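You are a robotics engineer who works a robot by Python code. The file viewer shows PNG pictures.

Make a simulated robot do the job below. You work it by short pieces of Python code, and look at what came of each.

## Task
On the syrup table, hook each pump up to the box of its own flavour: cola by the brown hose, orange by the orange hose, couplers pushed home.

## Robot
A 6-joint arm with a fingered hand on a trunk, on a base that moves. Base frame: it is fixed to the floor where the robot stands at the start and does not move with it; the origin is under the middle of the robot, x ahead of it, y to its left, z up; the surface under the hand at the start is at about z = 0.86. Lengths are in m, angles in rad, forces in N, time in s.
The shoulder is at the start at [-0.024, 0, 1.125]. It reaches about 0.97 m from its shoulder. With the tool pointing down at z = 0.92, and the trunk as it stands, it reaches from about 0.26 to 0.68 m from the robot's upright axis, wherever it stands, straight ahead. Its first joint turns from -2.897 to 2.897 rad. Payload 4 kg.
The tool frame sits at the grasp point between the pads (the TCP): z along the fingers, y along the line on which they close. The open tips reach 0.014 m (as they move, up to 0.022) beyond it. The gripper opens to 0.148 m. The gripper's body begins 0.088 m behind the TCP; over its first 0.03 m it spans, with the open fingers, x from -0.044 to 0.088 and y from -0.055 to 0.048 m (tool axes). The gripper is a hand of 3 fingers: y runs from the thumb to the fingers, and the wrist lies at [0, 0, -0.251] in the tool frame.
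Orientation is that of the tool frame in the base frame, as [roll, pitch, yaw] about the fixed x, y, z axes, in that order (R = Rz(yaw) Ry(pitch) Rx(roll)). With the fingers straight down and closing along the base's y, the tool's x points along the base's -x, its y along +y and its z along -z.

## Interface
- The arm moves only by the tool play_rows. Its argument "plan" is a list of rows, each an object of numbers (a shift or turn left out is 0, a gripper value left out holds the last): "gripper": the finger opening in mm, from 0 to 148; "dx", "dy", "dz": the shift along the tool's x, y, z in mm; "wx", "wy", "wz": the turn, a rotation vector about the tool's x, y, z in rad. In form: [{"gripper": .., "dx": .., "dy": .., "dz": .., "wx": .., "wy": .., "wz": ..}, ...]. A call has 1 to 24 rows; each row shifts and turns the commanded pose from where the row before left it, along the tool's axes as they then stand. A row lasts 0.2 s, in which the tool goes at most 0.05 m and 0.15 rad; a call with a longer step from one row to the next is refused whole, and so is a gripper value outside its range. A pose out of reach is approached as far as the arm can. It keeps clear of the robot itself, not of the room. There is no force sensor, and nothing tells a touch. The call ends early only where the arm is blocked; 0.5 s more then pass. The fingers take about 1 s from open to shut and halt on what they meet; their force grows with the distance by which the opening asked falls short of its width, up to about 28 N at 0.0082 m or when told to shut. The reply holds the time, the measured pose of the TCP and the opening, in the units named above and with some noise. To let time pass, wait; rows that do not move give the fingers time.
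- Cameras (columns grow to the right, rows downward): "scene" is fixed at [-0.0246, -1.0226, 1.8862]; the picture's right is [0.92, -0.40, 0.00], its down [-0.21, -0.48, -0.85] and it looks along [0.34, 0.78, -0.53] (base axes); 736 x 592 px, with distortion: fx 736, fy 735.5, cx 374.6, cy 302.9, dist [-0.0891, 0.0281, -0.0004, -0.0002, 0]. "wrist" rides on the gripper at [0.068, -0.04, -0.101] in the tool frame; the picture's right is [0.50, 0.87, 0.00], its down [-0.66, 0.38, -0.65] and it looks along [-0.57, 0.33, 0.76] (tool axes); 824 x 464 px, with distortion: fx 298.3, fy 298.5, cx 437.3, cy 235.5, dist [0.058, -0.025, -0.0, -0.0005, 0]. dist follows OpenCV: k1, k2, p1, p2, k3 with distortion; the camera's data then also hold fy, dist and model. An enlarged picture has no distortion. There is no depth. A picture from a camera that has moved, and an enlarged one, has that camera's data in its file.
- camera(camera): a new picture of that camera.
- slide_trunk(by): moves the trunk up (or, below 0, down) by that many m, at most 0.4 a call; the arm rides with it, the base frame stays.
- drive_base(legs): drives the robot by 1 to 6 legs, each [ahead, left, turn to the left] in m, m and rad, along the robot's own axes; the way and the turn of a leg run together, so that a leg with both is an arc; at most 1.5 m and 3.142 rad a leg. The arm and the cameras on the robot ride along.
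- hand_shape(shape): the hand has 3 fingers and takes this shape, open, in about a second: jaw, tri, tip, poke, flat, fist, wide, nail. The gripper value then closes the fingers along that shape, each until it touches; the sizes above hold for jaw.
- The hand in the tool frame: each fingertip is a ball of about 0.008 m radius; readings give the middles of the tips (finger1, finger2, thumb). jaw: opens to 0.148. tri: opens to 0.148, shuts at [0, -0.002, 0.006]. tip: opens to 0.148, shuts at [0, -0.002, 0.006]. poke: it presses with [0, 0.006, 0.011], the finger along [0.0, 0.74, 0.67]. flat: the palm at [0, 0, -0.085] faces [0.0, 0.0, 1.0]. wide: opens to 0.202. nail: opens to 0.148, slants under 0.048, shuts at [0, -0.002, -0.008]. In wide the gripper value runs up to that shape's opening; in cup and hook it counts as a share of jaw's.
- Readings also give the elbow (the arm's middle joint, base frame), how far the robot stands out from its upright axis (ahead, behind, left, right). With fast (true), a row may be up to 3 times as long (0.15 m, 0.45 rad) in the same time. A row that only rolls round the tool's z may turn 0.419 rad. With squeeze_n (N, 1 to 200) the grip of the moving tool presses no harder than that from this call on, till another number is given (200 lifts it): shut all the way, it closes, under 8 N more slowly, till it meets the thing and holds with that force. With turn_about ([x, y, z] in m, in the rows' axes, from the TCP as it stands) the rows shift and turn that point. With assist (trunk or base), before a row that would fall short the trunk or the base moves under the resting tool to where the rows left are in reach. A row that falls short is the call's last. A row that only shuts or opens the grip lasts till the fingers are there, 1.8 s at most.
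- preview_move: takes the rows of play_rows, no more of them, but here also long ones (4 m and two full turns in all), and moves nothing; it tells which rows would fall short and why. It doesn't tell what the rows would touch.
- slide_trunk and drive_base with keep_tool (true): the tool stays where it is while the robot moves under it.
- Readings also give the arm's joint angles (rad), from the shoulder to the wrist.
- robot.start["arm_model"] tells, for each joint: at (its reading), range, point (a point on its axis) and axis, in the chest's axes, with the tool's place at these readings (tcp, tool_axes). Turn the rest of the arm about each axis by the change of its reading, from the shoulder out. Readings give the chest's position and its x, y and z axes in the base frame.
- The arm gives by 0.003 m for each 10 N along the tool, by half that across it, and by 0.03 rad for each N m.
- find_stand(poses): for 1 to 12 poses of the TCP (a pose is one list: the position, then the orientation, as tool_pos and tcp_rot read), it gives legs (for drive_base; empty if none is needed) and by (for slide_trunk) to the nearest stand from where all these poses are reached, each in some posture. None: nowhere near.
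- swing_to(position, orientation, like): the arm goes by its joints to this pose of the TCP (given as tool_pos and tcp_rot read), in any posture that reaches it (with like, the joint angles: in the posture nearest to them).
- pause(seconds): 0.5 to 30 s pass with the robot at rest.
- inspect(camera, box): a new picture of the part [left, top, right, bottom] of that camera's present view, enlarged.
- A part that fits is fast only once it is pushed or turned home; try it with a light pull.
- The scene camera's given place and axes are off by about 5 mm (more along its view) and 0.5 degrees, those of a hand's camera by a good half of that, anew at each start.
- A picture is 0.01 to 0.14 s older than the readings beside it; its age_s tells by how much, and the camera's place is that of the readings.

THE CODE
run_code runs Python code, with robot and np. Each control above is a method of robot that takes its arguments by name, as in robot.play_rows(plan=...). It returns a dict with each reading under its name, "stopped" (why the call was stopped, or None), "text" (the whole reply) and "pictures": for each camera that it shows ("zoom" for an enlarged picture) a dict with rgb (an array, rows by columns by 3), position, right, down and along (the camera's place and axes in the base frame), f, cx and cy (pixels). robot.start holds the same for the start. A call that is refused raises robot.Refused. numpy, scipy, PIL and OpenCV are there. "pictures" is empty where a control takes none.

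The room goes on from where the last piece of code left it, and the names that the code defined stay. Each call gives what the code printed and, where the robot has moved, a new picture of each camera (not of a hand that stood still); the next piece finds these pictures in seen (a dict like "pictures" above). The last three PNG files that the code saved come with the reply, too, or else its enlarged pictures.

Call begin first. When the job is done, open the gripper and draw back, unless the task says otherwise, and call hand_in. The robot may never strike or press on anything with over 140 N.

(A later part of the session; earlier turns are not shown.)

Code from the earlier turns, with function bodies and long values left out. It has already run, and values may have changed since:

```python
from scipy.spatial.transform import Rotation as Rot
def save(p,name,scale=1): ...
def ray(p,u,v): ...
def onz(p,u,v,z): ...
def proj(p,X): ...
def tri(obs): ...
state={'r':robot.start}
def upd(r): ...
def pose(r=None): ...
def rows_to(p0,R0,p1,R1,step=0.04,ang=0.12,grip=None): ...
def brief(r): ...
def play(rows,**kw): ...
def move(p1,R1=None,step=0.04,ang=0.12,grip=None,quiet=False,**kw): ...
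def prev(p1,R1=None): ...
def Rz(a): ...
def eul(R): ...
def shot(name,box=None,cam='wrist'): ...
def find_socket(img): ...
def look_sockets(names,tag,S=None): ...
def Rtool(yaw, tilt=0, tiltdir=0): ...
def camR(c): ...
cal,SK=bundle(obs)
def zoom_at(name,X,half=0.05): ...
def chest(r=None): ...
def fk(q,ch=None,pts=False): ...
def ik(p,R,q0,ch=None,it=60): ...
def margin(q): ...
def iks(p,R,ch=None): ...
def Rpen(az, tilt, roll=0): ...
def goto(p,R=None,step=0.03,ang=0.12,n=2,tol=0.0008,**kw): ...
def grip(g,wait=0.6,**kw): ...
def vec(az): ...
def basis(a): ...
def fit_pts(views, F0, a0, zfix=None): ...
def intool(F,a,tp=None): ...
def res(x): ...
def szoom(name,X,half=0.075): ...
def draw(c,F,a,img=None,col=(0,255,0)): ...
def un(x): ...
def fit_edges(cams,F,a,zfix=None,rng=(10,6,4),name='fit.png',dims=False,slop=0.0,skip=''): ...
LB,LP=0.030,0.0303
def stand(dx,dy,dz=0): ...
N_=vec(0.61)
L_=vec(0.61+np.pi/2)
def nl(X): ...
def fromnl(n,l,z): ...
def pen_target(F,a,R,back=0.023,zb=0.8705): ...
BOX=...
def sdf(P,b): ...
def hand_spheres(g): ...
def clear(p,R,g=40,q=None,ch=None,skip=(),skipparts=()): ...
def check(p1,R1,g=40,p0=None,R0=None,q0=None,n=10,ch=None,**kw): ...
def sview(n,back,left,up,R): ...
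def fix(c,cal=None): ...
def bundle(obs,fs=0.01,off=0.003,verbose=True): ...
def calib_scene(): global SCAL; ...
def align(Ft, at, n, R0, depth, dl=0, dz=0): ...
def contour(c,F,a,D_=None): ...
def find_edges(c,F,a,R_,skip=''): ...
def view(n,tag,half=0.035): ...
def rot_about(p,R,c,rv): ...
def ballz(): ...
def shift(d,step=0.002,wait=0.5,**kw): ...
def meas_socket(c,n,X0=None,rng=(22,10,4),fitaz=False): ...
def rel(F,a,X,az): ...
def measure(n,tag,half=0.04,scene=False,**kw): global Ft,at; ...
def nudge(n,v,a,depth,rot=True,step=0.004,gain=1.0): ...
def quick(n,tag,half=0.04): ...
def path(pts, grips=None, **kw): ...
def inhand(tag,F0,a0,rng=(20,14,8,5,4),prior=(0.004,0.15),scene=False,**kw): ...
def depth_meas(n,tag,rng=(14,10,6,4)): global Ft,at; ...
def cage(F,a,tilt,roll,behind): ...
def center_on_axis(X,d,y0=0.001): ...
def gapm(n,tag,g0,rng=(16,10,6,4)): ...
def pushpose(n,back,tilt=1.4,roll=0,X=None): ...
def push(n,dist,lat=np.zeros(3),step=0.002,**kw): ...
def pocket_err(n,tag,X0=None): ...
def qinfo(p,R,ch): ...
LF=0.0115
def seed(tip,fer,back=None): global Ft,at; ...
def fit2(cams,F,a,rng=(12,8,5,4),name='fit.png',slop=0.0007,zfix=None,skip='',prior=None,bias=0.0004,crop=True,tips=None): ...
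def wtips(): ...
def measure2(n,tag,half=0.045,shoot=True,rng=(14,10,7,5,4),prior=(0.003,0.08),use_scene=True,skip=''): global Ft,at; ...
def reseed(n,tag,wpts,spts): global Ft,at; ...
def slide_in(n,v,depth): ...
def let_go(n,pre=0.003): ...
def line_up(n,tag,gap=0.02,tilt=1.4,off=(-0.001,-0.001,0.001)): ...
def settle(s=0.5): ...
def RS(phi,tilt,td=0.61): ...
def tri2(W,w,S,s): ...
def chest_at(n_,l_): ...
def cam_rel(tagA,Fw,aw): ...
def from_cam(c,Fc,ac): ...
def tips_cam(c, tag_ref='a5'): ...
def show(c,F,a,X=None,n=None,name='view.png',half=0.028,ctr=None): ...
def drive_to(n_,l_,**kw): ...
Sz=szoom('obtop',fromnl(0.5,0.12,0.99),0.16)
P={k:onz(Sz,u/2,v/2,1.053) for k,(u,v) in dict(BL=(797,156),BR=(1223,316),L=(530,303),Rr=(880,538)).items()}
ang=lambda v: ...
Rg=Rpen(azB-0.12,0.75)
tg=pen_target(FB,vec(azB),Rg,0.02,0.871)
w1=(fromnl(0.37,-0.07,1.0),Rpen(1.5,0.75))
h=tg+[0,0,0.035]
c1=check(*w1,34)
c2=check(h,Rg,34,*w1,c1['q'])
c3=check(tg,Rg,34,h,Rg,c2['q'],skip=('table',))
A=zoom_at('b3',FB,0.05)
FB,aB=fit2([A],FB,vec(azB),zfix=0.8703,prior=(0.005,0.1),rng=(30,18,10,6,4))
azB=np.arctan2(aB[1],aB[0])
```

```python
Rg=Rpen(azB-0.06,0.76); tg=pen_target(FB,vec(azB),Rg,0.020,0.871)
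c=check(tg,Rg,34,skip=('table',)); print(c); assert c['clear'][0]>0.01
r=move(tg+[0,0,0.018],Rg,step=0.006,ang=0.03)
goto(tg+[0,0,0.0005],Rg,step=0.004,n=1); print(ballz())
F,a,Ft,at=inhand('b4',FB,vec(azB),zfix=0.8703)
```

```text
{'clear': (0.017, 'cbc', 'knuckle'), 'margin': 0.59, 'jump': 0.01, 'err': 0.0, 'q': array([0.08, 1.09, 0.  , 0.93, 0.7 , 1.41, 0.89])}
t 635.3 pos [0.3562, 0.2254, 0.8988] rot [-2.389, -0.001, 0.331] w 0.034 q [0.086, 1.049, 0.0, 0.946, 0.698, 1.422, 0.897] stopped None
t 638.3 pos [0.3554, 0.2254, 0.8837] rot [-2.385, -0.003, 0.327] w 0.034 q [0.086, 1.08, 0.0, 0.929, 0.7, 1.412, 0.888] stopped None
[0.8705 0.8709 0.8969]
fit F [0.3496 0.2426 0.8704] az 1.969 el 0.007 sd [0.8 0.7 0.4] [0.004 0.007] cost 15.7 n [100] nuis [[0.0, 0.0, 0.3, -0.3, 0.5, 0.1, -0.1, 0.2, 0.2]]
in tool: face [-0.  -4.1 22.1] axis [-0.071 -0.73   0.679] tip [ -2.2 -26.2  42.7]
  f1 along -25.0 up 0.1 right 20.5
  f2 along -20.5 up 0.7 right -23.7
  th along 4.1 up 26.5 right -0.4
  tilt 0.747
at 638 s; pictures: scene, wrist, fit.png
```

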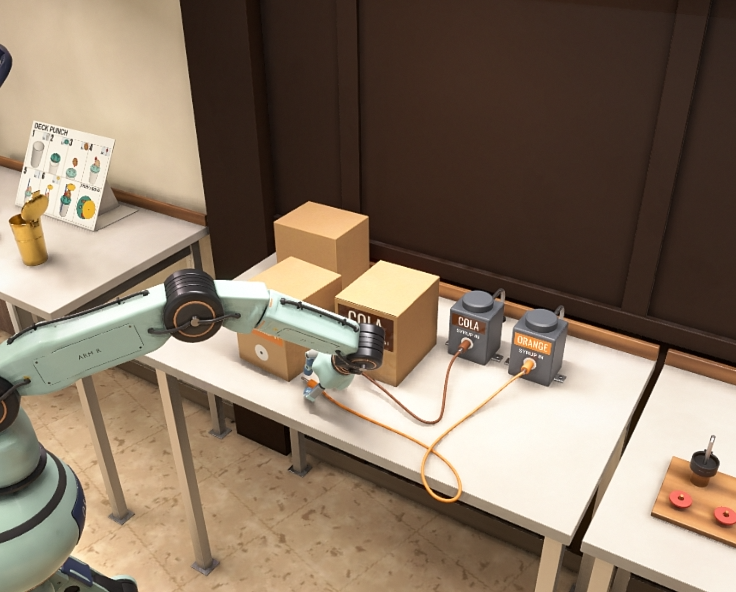

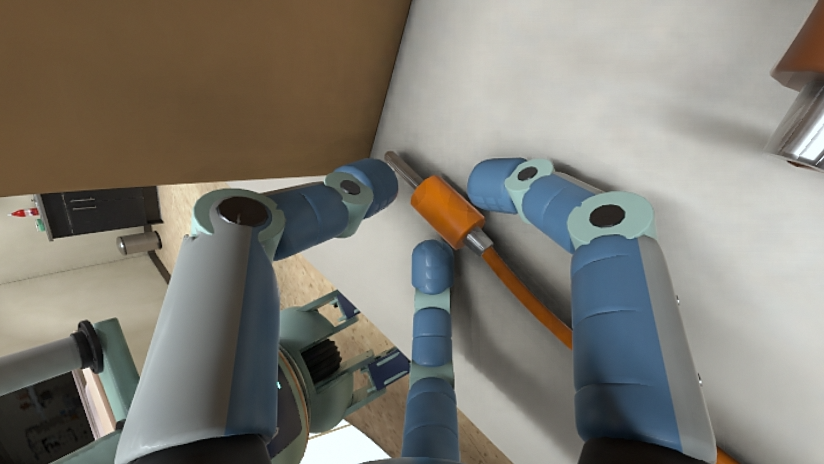

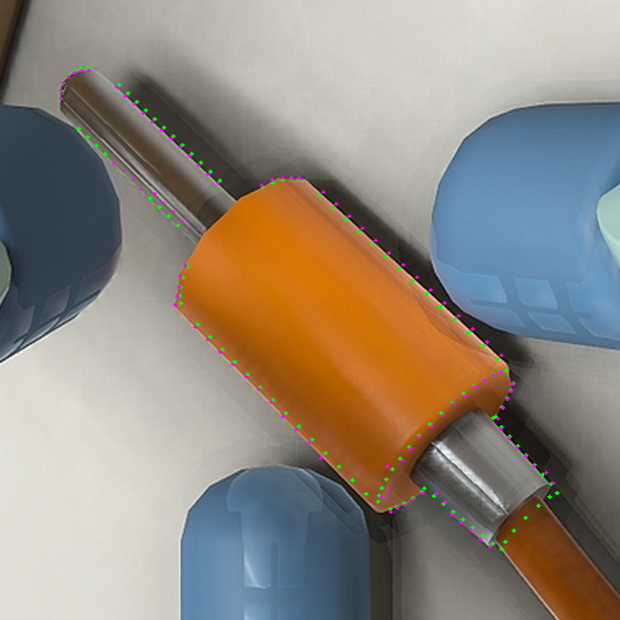

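```python
r=shift(vec(azB-np.pi/2)*0.0015+[0,0,-0.0019]-vec(azB)*0.001); print(ballz())
grip(10,0.5,squeeze_n=8)
F,a,Ft,at=inhand('b5',F,a,tips=wtips())
```

```text
[0.8697 0.8697 0.8957]
grip 10 w 0.0197 [[14.7, 5.7, 4.2], [-15.6, 6.1, 5.4], [0.3, -12.4, 2.8]]
fit F [0.3484 0.2439 0.8729] az 1.969 el -0.029 sd [0.8 0.7 0.8] [0.005 0.008] cost 17.5 n [68] nuis [[-0.0, 0.0, 0.1, -0.2, 0.5, 0.1, -0.2, 0.2, -0.1]]
in tool: face [-1.4 -8.5 21. ] axis [-0.071 -0.705  0.706] tip [ -3.5 -29.9  42.4]
  f1 along -23.0 up 1.8 right 14.5
  f2 along -20.3 up 0.7 right -15.7
  th along -10.2 up 15.6 right 0.9
  tilt 0.783
at 641 s; pictures: scene, wrist, fit.png
```

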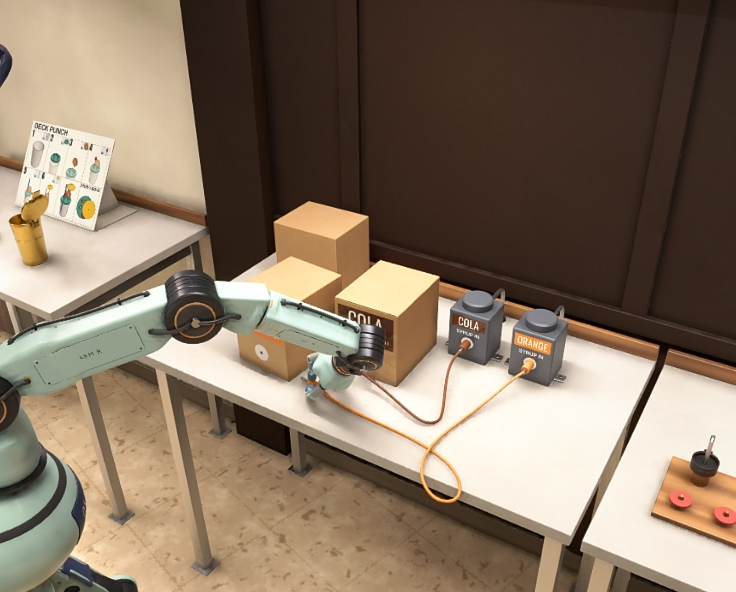

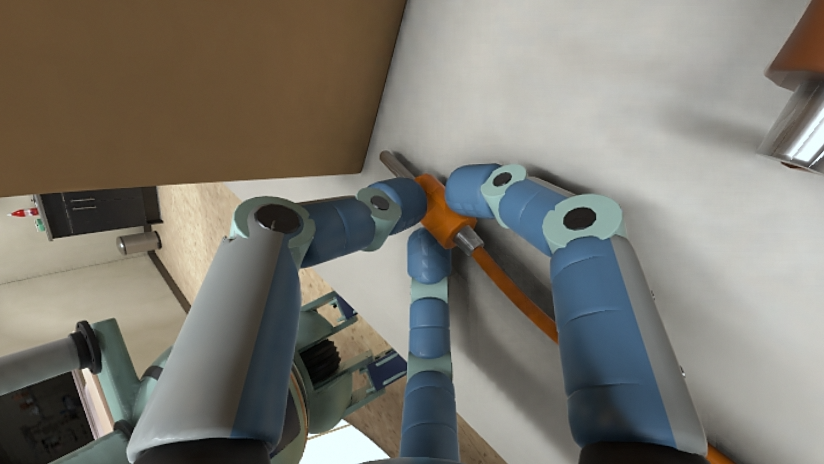

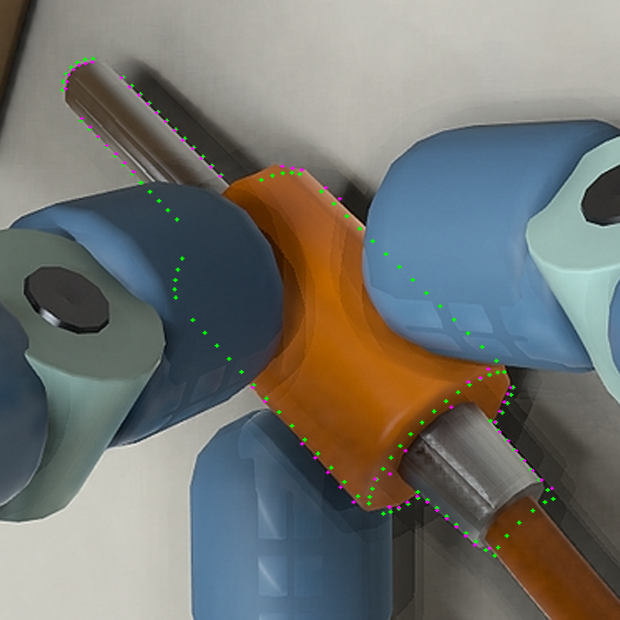

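```python
p,R=pose()
w1=(p+[0,0,0.03]-N_*0.012,R); w2=(fromnl(0.385,-0.02,0.922),Rpen(0.61+0.45,0.8,-0.05))
c1=check(*w1,14,skip=('table',)); c2=check(*w2,14,*w1,c1['q']); print(c1,c2)
ch=chest_at(-0.2,0.46); print(qinfo(*w2,ch))
assert min(c1['clear'][0],c2['clear'][0])>0.01 and c2['margin']>0.15
r=move(*w1,step=0.006); print(r['fingertips']); save(shot('t'),'a.png')
r=move(*w2,step=0.008,ang=0.08); print(r['fingertips'])
p,R=pose(); F,a,Ft,at=inhand('b6',p+R@Ft,R@at,tips=wtips())
```

```text
{'clear': (0.021, 'cb', 'cam'), 'margin': 0.59, 'jump': 0.01, 'err': 0.0, 'q': array([0.1 , 1.  , 0.  , 1.01, 0.7 , 1.42, 0.88])} {'clear': (0.036, 'table', 'tip'), 'margin': 0.67, 'jump': 0.11, 'err': 0.0, 'q': array([0.14, 0.63, 0.  , 1.83, 1.41, 0.74, 0.73])}
[([0.29, 1.23, 0.0, 0.54, 0.9, 1.17, 1.43], 0.5)]
t 642.7 pos [0.3472, 0.2175, 0.9114] rot [-2.385, -0.003, 0.327] w 0.019 q [0.096, 1.007, 0.0, 0.998, 0.695, 1.422, 0.883] stopped None
[[0.0153, 0.0075, 0.0052], [-0.015, 0.0065, 0.0045], [0.0005, -0.0105, 0.0023]]
t 645.3 pos [0.3284, 0.2063, 0.9226] rot [-2.343, -0.045, -0.516] w 0.0204 q [0.136, 0.627, 0.0, 1.831, 1.407, 0.744, 0.738] stopped None
[[0.0153, 0.0075, 0.0052], [-0.0155, 0.0074, 0.0045], [0.0, -0.0117, 0.0033]]
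fit F [0.3359 0.2252 0.9147] az 1.186 el 0.035 sd [0.7 0.8 0.8] [0.004 0.007] cost 8.8 n [69] nuis [[-0.1, 0.0, 0.0, -0.1, 0.3, 0.2, -0.1, 0.1, 0.0]]
in tool: face [-3.2 -8.5 19.9] axis [-0.129 -0.721  0.681] tip [ -7.1 -30.3  40.5]
  f1 along -23.9 up -0.3 right 15.5
  f2 along -20.3 up 0.3 right -15.1
  th along -9.4 up 14.2 right 2.0
  tilt 0.749
at 646 s; pictures: scene, wrist, a.png, fit.png
```

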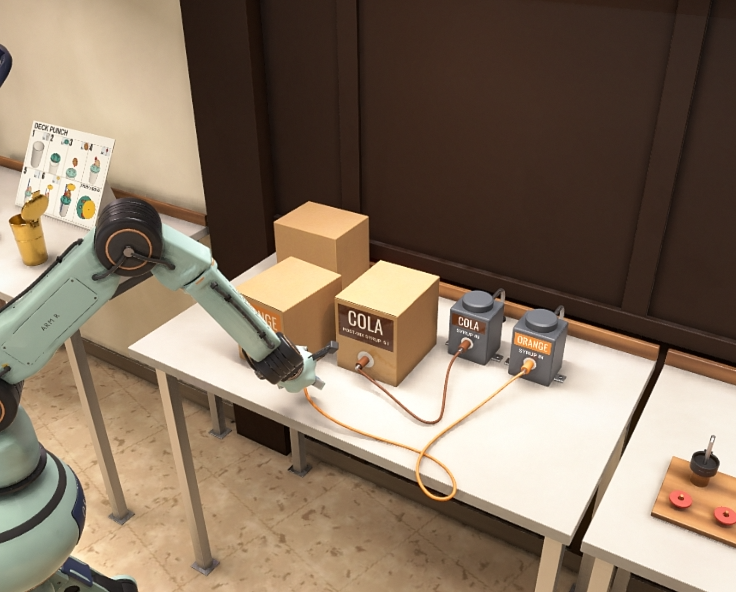

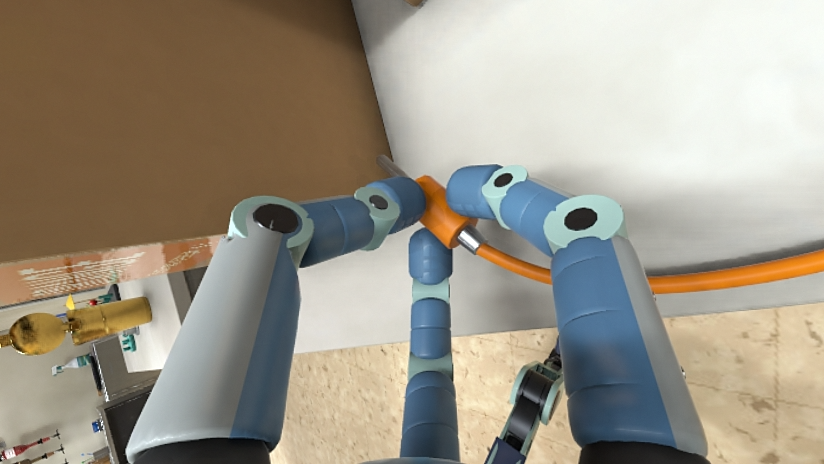

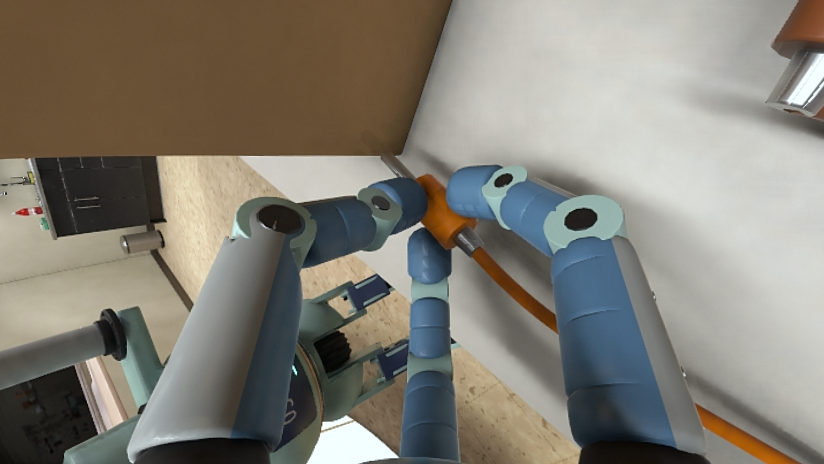

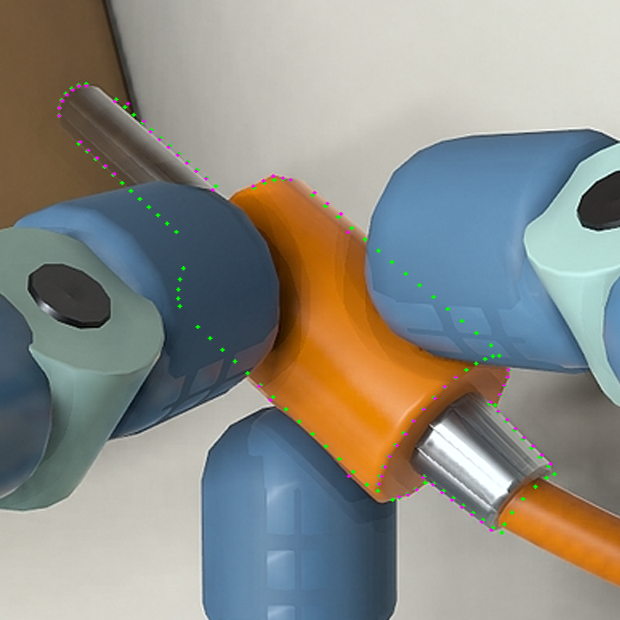

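```python
w=(fromnl(0.365,0.0,0.922),Rpen(0.61+0.25,0.78,-0.05)); c=check(*w,14); print(c,qinfo(*w,chest_at(-0.2,0.48)))
assert c['clear'][0]>0.01 and c['margin']>0.15
r=move(*w,step=0.01,ang=0.08)
drive_to(-0.2,0.48,keep_tool=True); print(state['r']['fingertips'])
p,R=pose(); F,a,Ft,at=inhand('b7',p+R@Ft,R@at,tips=wtips())
p1,R1=align(Ft,at,'ob',Rpen(0.525,0.8,-0.1),-0.02); pm=p1-L_*0.07-N_*0.004; Rm=R@Rot.from_rotvec(Rot.from_matrix(R.T@R1).as_rotvec()*0.6).as_matrix()
c1=check(pm,Rm,14); c2=check(p1,R1,14,pm,Rm,c1['q']); print(nl(p1),c1,c2,nl(pm+Rm@(Ft+at*LP)),sep='\n')
```

```text
{'clear': (0.045, 'table', 'tip'), 'margin': 0.52, 'jump': 0.04, 'err': 0.0, 'q': array([0.09, 0.53, 0.  , 2.04, 1.75, 0.6 , 0.56])} [([0.29, 1.01, 0.0, 0.99, 1.01, 0.89, 1.35], 0.96)]
t 648.1 pos [0.2992, 0.208, 0.921] rot [-2.359, -0.057, -0.705] w 0.0195 q [0.091, 0.534, 0.0, 2.04, 1.744, 0.607, 0.555] stopped None
t 653.8 pos [0.3016, 0.2076, 0.9219] rot [-2.364, -0.055, -0.712] w 0.0194 q [0.293, 1.007, 0.0, 0.995, 1.005, 0.885, 1.351] stopped None
base [-0.202  0.481  0.   ] -0.003 hand [ 0.366 -0.003  0.922]
[[0.0134, 0.0027, 0.003], [-0.0143, 0.0054, 0.0039], [-0.0004, -0.0084, 0.0019]]
fit F [0.3119 0.2279 0.9116] az 1.148 el 0.011 sd [0.7 0.8 0.8] [0.012 0.013] cost 8.9 n [19] nuis [[-0.0, 0.1, -0.1, -0.0, 0.4, -0.2, 0.0, -0.1, -0.1]]
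in tool: face [-6.  -8.8 22.6] axis [-0.284 -0.702  0.653] tip [-14.6 -30.   42.4]
  f1 along -26.4 up 6.5 right 12.5
  f2 along -19.8 up 4.0 right -14.5
  th along -15.4 up 14.9 right 1.3
  tilt 0.712
[0.344 0.136 0.922]
{'clear': (0.036, 'ob', 'dist'), 'margin': 0.93, 'jump': 0.1, 'err': 0.0, 'q': array([0.17, 0.71, 0.  , 1.63, 1.64, 0.41, 0.96])}
{'clear': (0.043, 'table', 'tip'), 'margin': 0.03, 'jump': 0.15, 'err': 0.0, 'q': array([-0.02,  0.61,  0.  ,  1.87,  2.83,  0.26,  0.07])}
[0.393 0.073 0.911]
at 654 s; pictures: scene, wrist, fit.png
```

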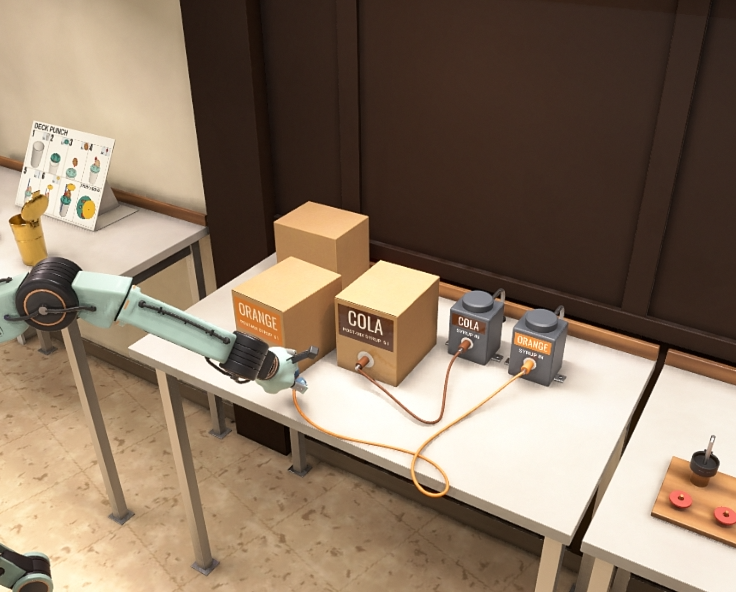

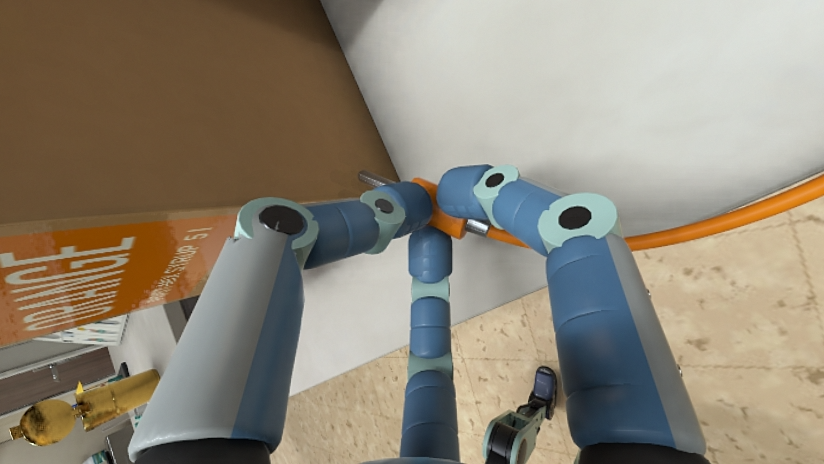

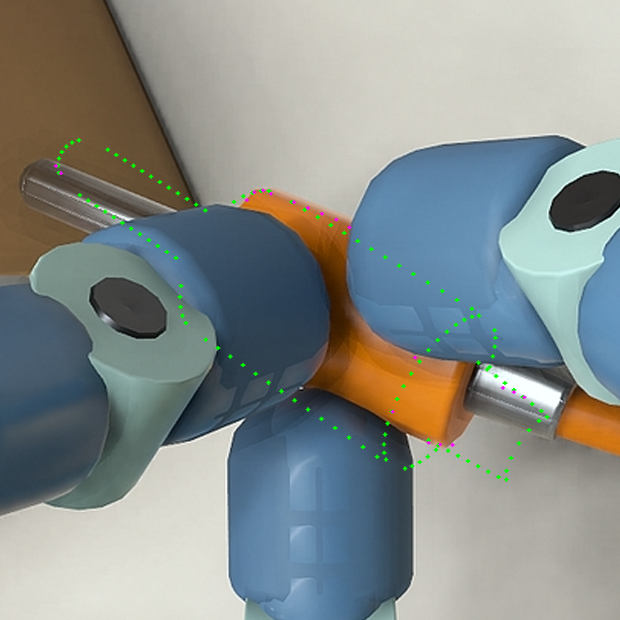

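```python
w=(fromnl(0.408,-0.035,0.902),Rpen(0.61+0.6,0.76,0)); c=check(*w,14,skip=('table',)); print(c)
w2=(fromnl(0.41,-0.035,0.888),w[1]); print(check(*w2,34,*w,c['q'],skip=('table',)))
prev(*w2)
```

```text
{'clear': (0.048, 'ob', 'dist'), 'margin': -0.09, 'jump': 0.3, 'err': 0.0648, 'q': array([ 0.29,  1.52,  0.  , -0.05,  0.75,  1.49,  1.61])}
{'clear': (0.052, 'cbc', 'dist'), 'margin': -0.08, 'jump': 0.3, 'err': 0.0729, 'q': array([ 0.29,  1.54,  0.  , -0.05,  0.75,  1.48,  1.6 ])}
would fall short: row 1, 2 (row 1: the arm is stretched; short by 0.003 m and 0.017 rad; no clear posture reaches the last pose from here; it does with the base 0.2 m ahead and 0.0 to the left; it does with the tool turned by [-0.14, -0.349, -0.367] rad about the base axes; with assist the robot looks for a place from which the rows are in reach)
fingertips at the last pose, as now bent (base frame): [[0.367, 0.202, 0.882], [0.341, 0.209, 0.88], [0.358, 0.213, 0.892]]
at 654 s; pictures: scene, wrist
```

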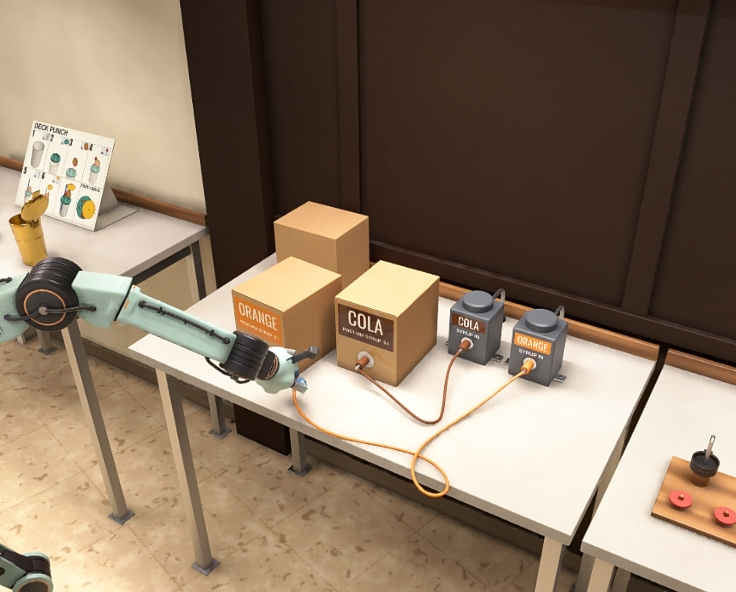

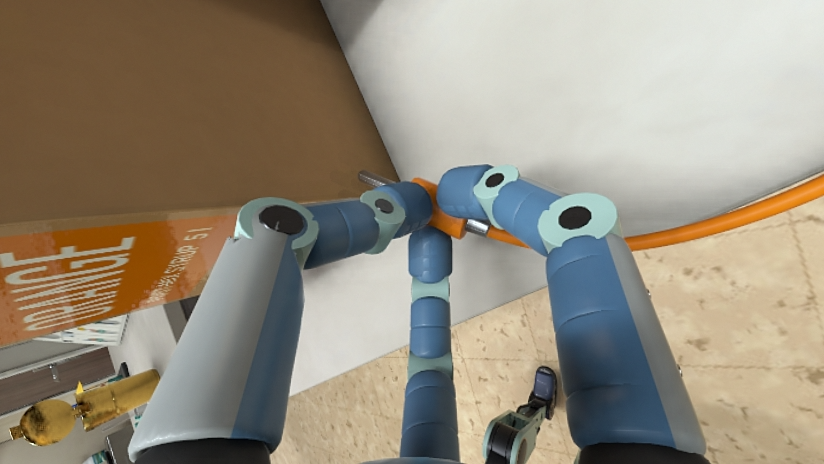

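```python
for (n_,l_,az,t) in [(0.40,-0.015,0.25,0.78),(0.405,-0.02,0.25,0.82),(0.405,-0.015,0.3,0.82),(0.41,-0.02,0.2,0.82)]:
    w2=(fromnl(n_,l_,0.889),Rpen(0.61+az,t,-0.03)); print((n_,l_,az,t),check(*w2,30,skip=('table',)))
```

```text
(0.4, -0.015, 0.25, 0.78) {'clear': (0.043, 'ob', 'dist'), 'margin': 0.62, 'jump': 0.04, 'err': 0.0, 'q': array([0.27, 1.21, 0.  , 0.66, 0.92, 0.96, 1.52])}
(0.405, -0.02, 0.25, 0.82) {'clear': (0.043, 'ob', 'dist'), 'margin': 0.55, 'jump': 0.06, 'err': 0.0, 'q': array([0.27, 1.25, 0.  , 0.59, 0.96, 0.98, 1.52])}
(0.405, -0.015, 0.3, 0.82) {'clear': (0.042, 'ob', 'dist'), 'margin': 0.48, 'jump': 0.08, 'err': 0.0, 'q': array([0.27, 1.29, 0.  , 0.52, 0.94, 1.04, 1.52])}
(0.41, -0.02, 0.2, 0.82) {'clear': (0.041, 'ob', 'dist'), 'margin': 0.62, 'jump': 0.05, 'err': 0.0, 'q': array([0.26, 1.22, 0.  , 0.66, 0.97, 0.92, 1.52])}
at 654 s; pictures: none, as the robot has not moved
```

```python
Rw=Rpen(0.61+0.25,0.8,-0.03)
r=path([(fromnl(0.378,-0.008,0.915),pose()[1]),(fromnl(0.392,-0.016,0.907),Rw),(fromnl(0.402,-0.021,0.899),Rw),(fromnl(0.405,-0.022,0.893),Rw),(fromnl(0.405,-0.022,0.889),Rw)]); brief(r); print(ballz(),r['fingertips'])
save(shot('t'),'a.png')
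r=play([dict(gripper=g) for g in (20,24,28,32,36)]); r=settle()
save(szoom('ts',fromnl(0.45,-0.2,0.9),0.33),'c.png',1.5)
```

```text
t 655.1 pos [0.3434, 0.2139, 0.8884] rot [-2.34, -0.028, -0.711] w 0.0193 q [0.272, 1.272, 0.0, 0.539, 0.916, 1.0, 1.56] stopped None
[0.8848 0.8814 0.8931] [[0.0134, 0.0027, 0.003], [-0.0143, 0.0054, 0.0039], [-0.0004, -0.0084, 0.0019]]
at 658 s; pictures: scene, wrist, a.png, c.png
```

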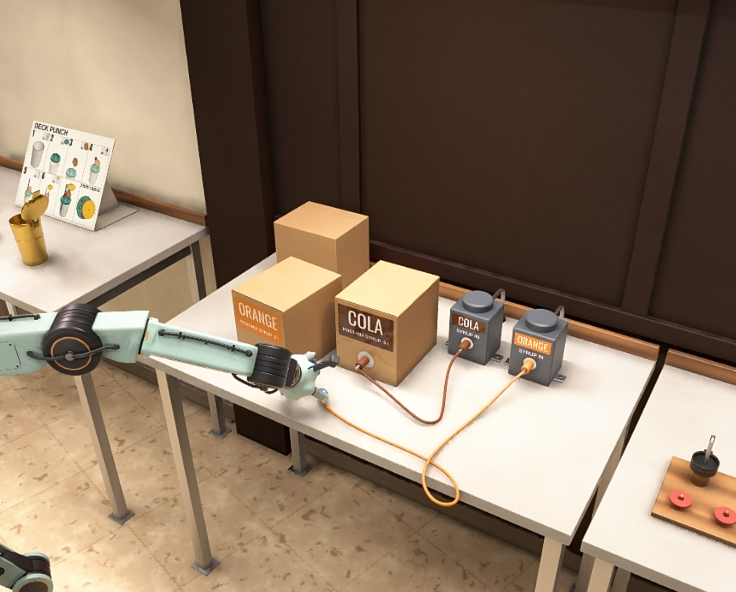

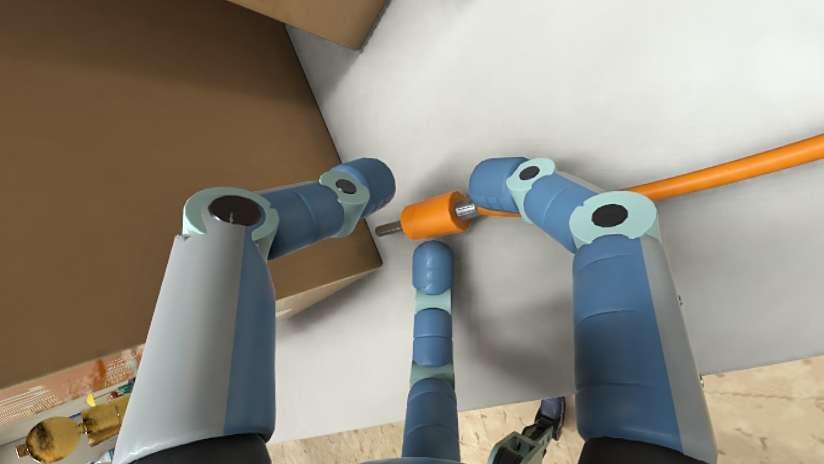

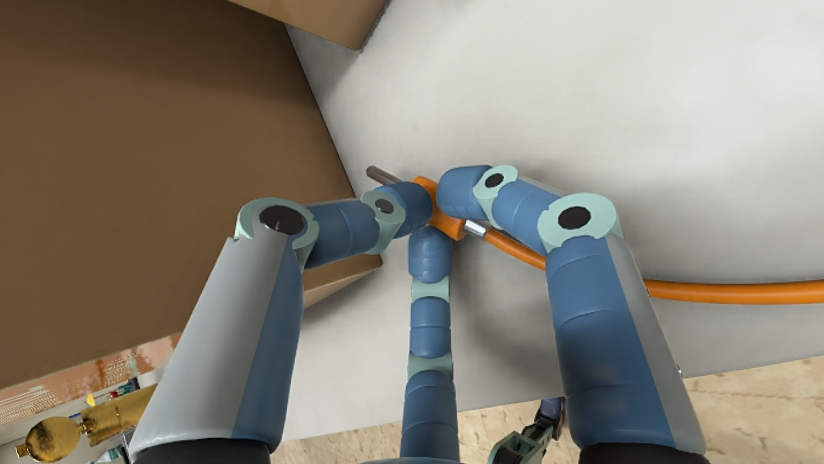

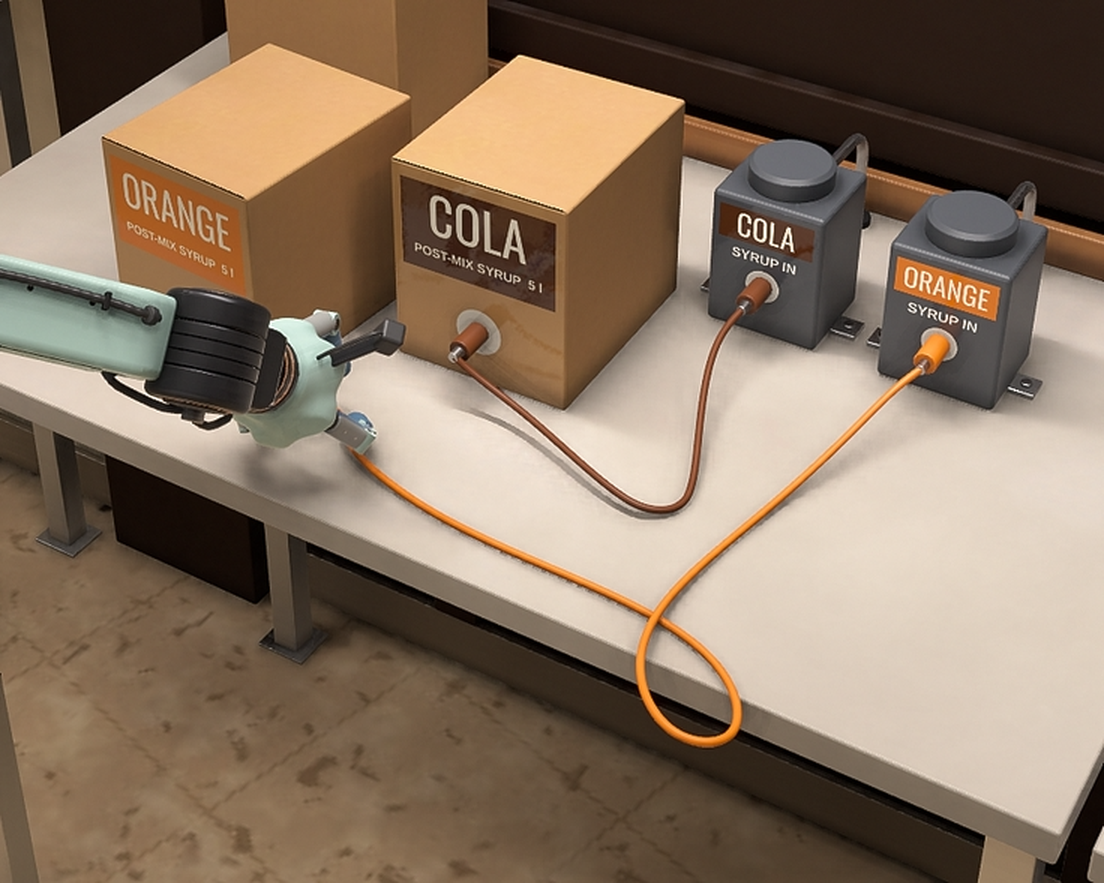

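```python
p,R=pose()
r=move(p+[0,0,0.03],R,step=0.008)
W=[(fromnl(0.33,0.0,1.0),Rpen(0.75,0.6)),(fromnl(0.22,0.25,1.14),RS(0.0,0.0)),(fromnl(0.2,0.42,1.16),RS(1.8,0.0)),(fromnl(0.2,0.52,1.16),RS(3.6,0.0))]
q=state['r']['joint angles']; p0,R0=pose()
for p1,R1 in W:
    c=check(p1,R1,42,p0,R0,q); print(c); q=c['q']; p0,R0=p1,R1; assert c['clear'][0]>0.02 and c['margin']>0.1 and c['err']<0.002
for p1,R1 in W: r=move(p1,R1,step=0.035,ang=0.14,grip=42)
drive_to(-0.1,-0.14)
Sz=szoom('Bs',fromnl(0.41,0.0,0.87),0.06); save(Sz,'b.png')
```

```text
t 658.9 pos [0.343, 0.2142, 0.9162] rot [-2.341, -0.028, -0.713] w 0.0375 q [0.274, 1.215, 0.0, 0.576, 0.906, 1.014, 1.58] stopped None
{'clear': (0.042, 'table', 'tip'), 'margin': 0.65, 'jump': 0.11, 'err': 0.0, 'q': array([0.29, 0.81, 0.  , 1.07, 0.7 , 0.93, 1.74])}
{'clear': (0.056, 'ob', 'dist'), 'margin': 0.76, 'jump': 0.09, 'err': 0.0, 'q': array([-0.13,  0.21,  0.  ,  1.56, -0.02,  1.24,  1.08])}
{'clear': (0.19, 'ob', 'dist'), 'margin': 0.77, 'jump': 0.15, 'err': 0.0, 'q': array([-0.5 ,  0.01,  0.  ,  1.78, -0.07,  1.23, -0.33])}
{'clear': (0.29, 'ob', 'dist'), 'margin': 0.76, 'jump': 0.15, 'err': 0.0, 'q': array([-0.75,  0.02,  0.  ,  1.8 , -0.1 ,  1.23, -1.86])}
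t 660.2 pos [0.2704, 0.1888, 1.0032] rot [-2.535, -0.002, -0.825] w 0.0435 q [0.286, 0.801, 0.0, 1.075, 0.709, 0.925, 1.731] stopped None
t 662.8 pos [0.0375, 0.3308, 1.1405] rot [3.138, 0.001, 0.617] w 0.0435 q [-0.124, 0.209, 0.0, 1.555, -0.021, 1.244, 1.077] stopped None
t 666.0 pos [-0.0776, 0.4585, 1.1597] rot [-3.134, -0.009, 2.404] w 0.0435 q [-0.49, 0.021, 0.0, 1.777, -0.061, 1.237, -0.335] stopped None
t 669.0 pos [-0.1313, 0.5413, 1.159] rot [-3.134, 0.0, -2.069] w 0.0435 q [-0.752, 0.021, 0.0, 1.799, -0.103, 1.223, -1.868] stopped None
t 673.8 pos [0.3078, 0.0891, 1.1609] rot [-3.137, 0.002, -2.068] w 0.0435 q [-0.75, 0.021, 0.0, 1.799, -0.101, 1.223, -1.866] stopped None
base [-0.099 -0.144  0.   ] -0.0 hand [ 0.303 -0.103  1.161]
at 674 s; pictures: scene, wrist, b.png
```

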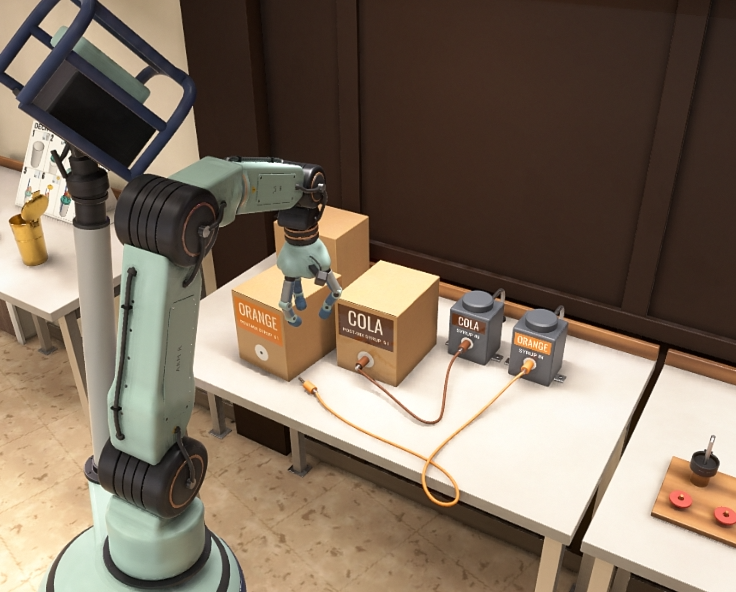

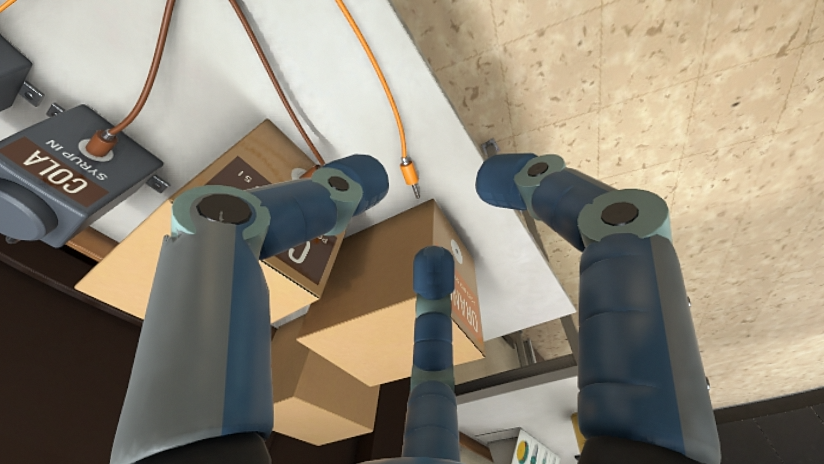

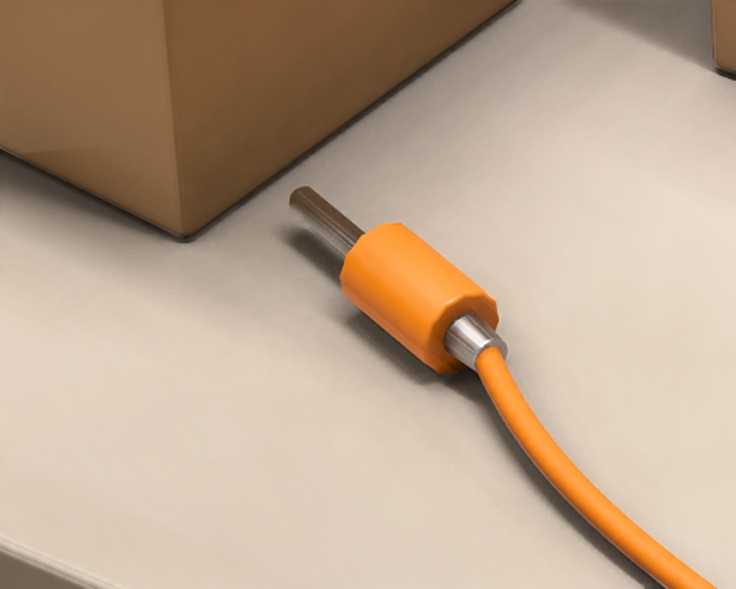

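```python
tip=onz(Sz,299,195,0.8703); fer=onz(Sz,489,352,0.8703); a=(tip-fer)/np.linalg.norm(tip-fer); F=fer+a*(LB+LF)
FB,aB=fit2([Sz],F,a,zfix=0.8703,prior=(0.004,0.1)); azB=np.arctan2(aB[1],aB[0]); print(nl(FB),azB-0.61)
BOX['ob']=(SK['ob'][:2].copy(),0.525,0.205,0.078,1.056)
RA=Rtool(azB); print(RA[:,0],vec(azB)); tgt=FB-vec(azB)*0.015+RA@np.array([0,0.0045,0]); tgt[2]=0.8765
w=(fromnl(0.38,-0.05,1.03),RA); c0=check(*w,42); h=tgt+[0,0,0.03]; c1=check(h,RA,42,*w,c0['q']); c2=check(tgt,RA,42,h,RA,c1['q'],skip=('table',)); print(c0,c1,c2,nl(tgt),sep='\n')
```

```text
fit F [0.3405 0.2426 0.8702] az 1.86 el 0.008 sd [0.8 1.2 0.5] [0.006 0.008] cost 10.0 n [92] nuis [[0.0, -0.1, -0.2, -0.1, 0.3, -0.0, -0.2, 0.2, -0.0]]
[0.418 0.004 0.87 ] 1.2501259671111704
[ 0.28530979 -0.95843535  0.        ] [-0.28530979  0.95843535  0.        ]
{'clear': (0.057, 'ob', 'knuckle'), 'margin': 0.44, 'jump': 0.07, 'err': 0.0, 'q': array([-0.81,  0.36,  0.  ,  1.72, -0.12,  0.97, -2.56])}
{'clear': (0.006, 'ob', 'knuckle'), 'margin': 0.45, 'jump': 0.03, 'err': 0.0, 'q': array([-0.85,  0.63,  0.  ,  1.66, -0.14,  0.76, -2.48])}
{'clear': (0.006, 'ob', 'knuckle'), 'margin': 0.52, 'jump': 0.01, 'err': 0.0, 'q': array([-0.85,  0.68,  0.  ,  1.67, -0.15,  0.71, -2.47])}
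[ 0.409 -0.009  0.876]
at 674 s; pictures: fit.png
```

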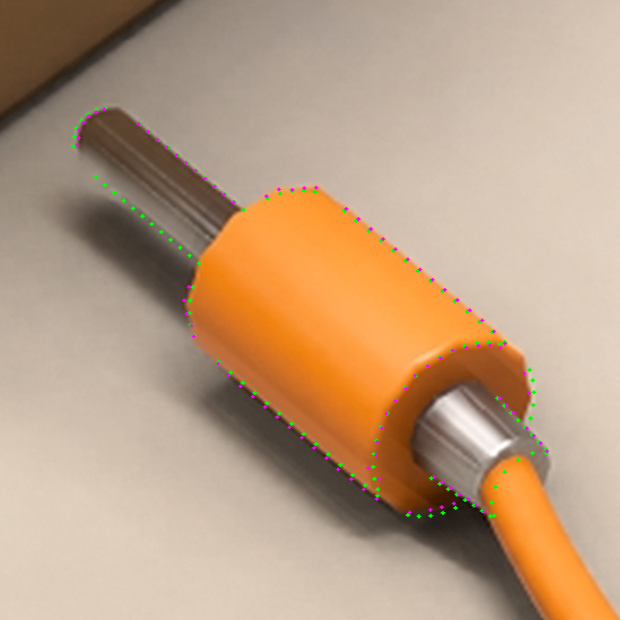

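```python
def vgrasp(F,az,tilt=0.1,z=0.8785):
    R=Rtool(az,tilt,az); C=F-vec(az)*0.015; C[2]=z-0.006
    return C+R@np.array([0,0.0045,-0.006]),R
tgt,RA=vgrasp(FB,azB); w=(fromnl(0.38,-0.05,1.03),RA); h=tgt+[0,0,0.03]
c0=check(*w,36); c1=check(h,RA,36,*w,c0['q']); c2=check(tgt,RA,36,h,RA,c1['q'],skip=('table',)); print(c0,c1,c2,tgt,sep='\n')
assert min(c0['clear'][0],c1['clear'][0],c2['clear'][0])>0.009
r=move(*w,step=0.03,ang=0.14,grip=36)
goto(h,RA,step=0.015,n=1)
A=zoom_at('b8',FB,0.05); Bz=szoom('b8s',FB,0.07); save(Bz,'b.png')
FB,aB=fit2([A],FB,vec(azB),zfix=0.8703,prior=(0.004,0.1),rng=(20,12,8,5,4)); azB=np.arctan2(aB[1],aB[0]); intool(FB,aB)
```

```text
{'clear': (0.062, 'ob', 'knuckle'), 'margin': 0.33, 'jump': 0.09, 'err': 0.0, 'q': array([-0.76,  0.33,  0.  ,  1.76, -0.  ,  0.9 , -2.67])}
{'clear': (0.011, 'ob', 'knuckle'), 'margin': 0.33, 'jump': 0.03, 'err': 0.0, 'q': array([-0.81,  0.6 ,  0.  ,  1.72, -0.01,  0.68, -2.62])}
{'clear': (0.011, 'ob', 'knuckle'), 'margin': 0.38, 'jump': 0.01, 'err': 0.0, 'q': array([-0.8 ,  0.65,  0.  ,  1.72, -0.01,  0.63, -2.62])}
[0.34067872 0.22634682 0.87847002]
t 675.5 pos [0.34, 0.176, 1.0285] rot [3.14, 0.096, -1.279] w 0.035 q [-0.764, 0.339, 0.0, 1.765, -0.007, 0.901, -2.672] stopped None
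t 679.3 pos [0.342, 0.225, 0.9088] rot [-3.138, 0.101, -1.281] w 0.035 q [-0.808, 0.599, 0.0, 1.717, -0.012, 0.681, -2.621] stopped None
fit F [0.3408 0.241  0.8704] az 1.844 el 0.044 sd [0.8 0.8 0.5] [0.004 0.011] cost 12.5 n [94] nuis [[0.0, -0.0, 0.1, -0.2, 0.3, 0.2, -0.0, 0.1, 0.1]]
in tool: face [-11.8  -3.3  39.8] axis [-0.998 -0.017  0.057] tip [-42.   -3.8  41.6]
at 679 s; pictures: scene, wrist, b.png, fit.png
```

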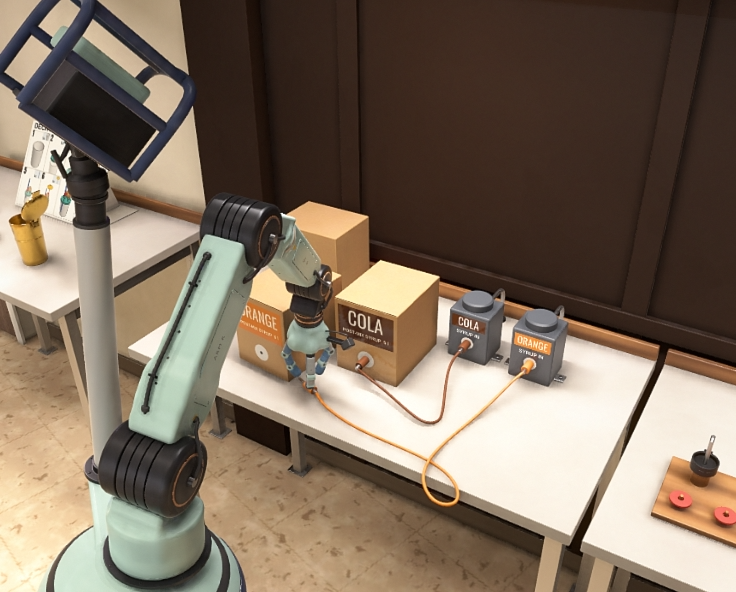

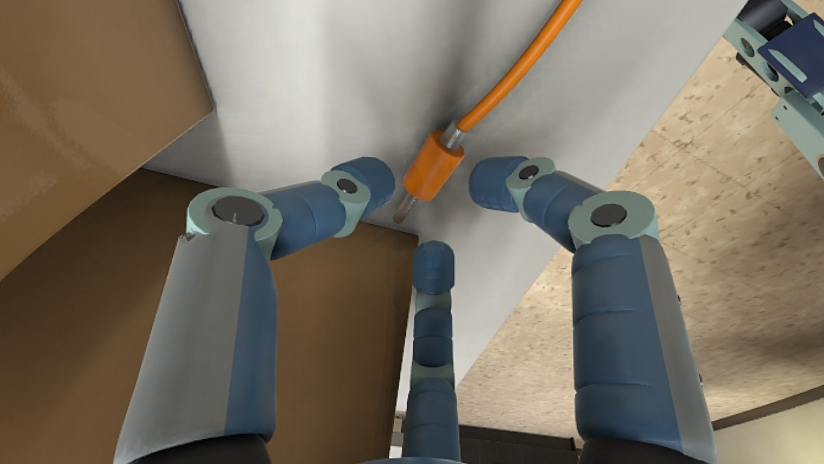

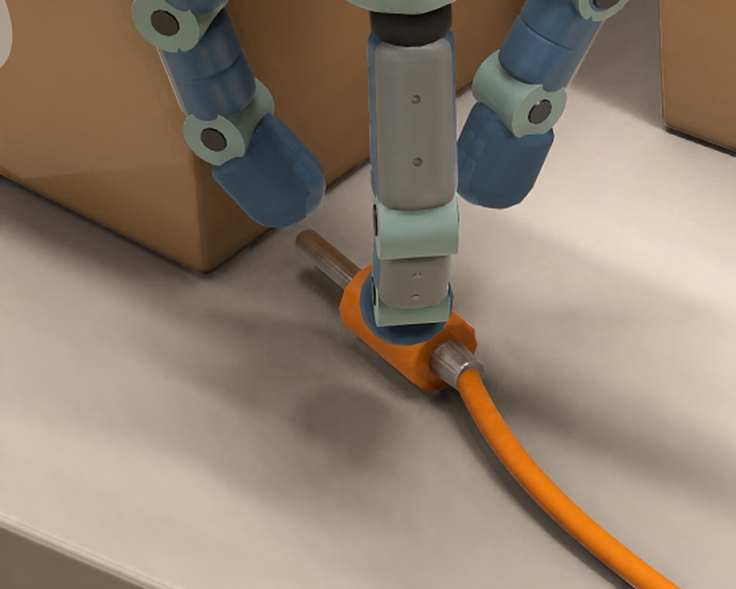

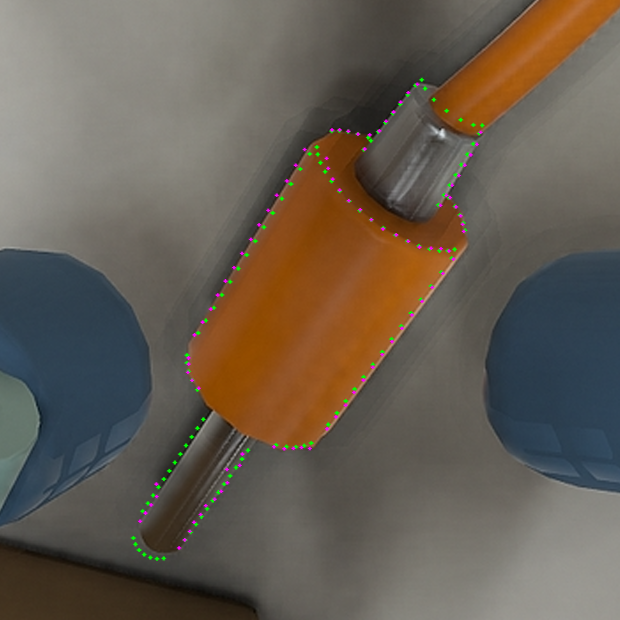

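```python
tgt,RA=vgrasp(FB,azB); goto(tgt,RA,step=0.006,n=1); print(ballz())
save(shot('t'),'a.png')
grip(0,0.5,squeeze_n=10)
r=shift([0,0,0.012],step=0.004); brief(r); print(r['fingertips'])
save(zoom_at('ih',pose()[0],0.045),'b.png')
```

```text
t 683.4 pos [0.3395, 0.2253, 0.8772] rot [3.136, 0.106, -1.299] w 0.0357 q [-0.803, 0.654, 0.0, 1.726, -0.002, 0.62, -2.618] stopped None
[0.8684 0.8732 0.8716]
grip 0 w 0.0241 [[13.0, 9.1, 4.5], [-14.4, 7.3, 3.9], [-0.8, -18.8, 5.0]]
t 686.9 pos [0.339, 0.2253, 0.8895] rot [3.135, 0.106, -1.3] w 0.0228 q [-0.805, 0.634, 0.0, 1.723, 0.0, 0.644, -2.616] stopped None
[[0.0138, 0.0079, 0.0036], [-0.0143, 0.008, 0.0054], [0.0006, -0.0198, 0.0043]]
at 687 s; pictures: scene, wrist, a.png, b.png
```

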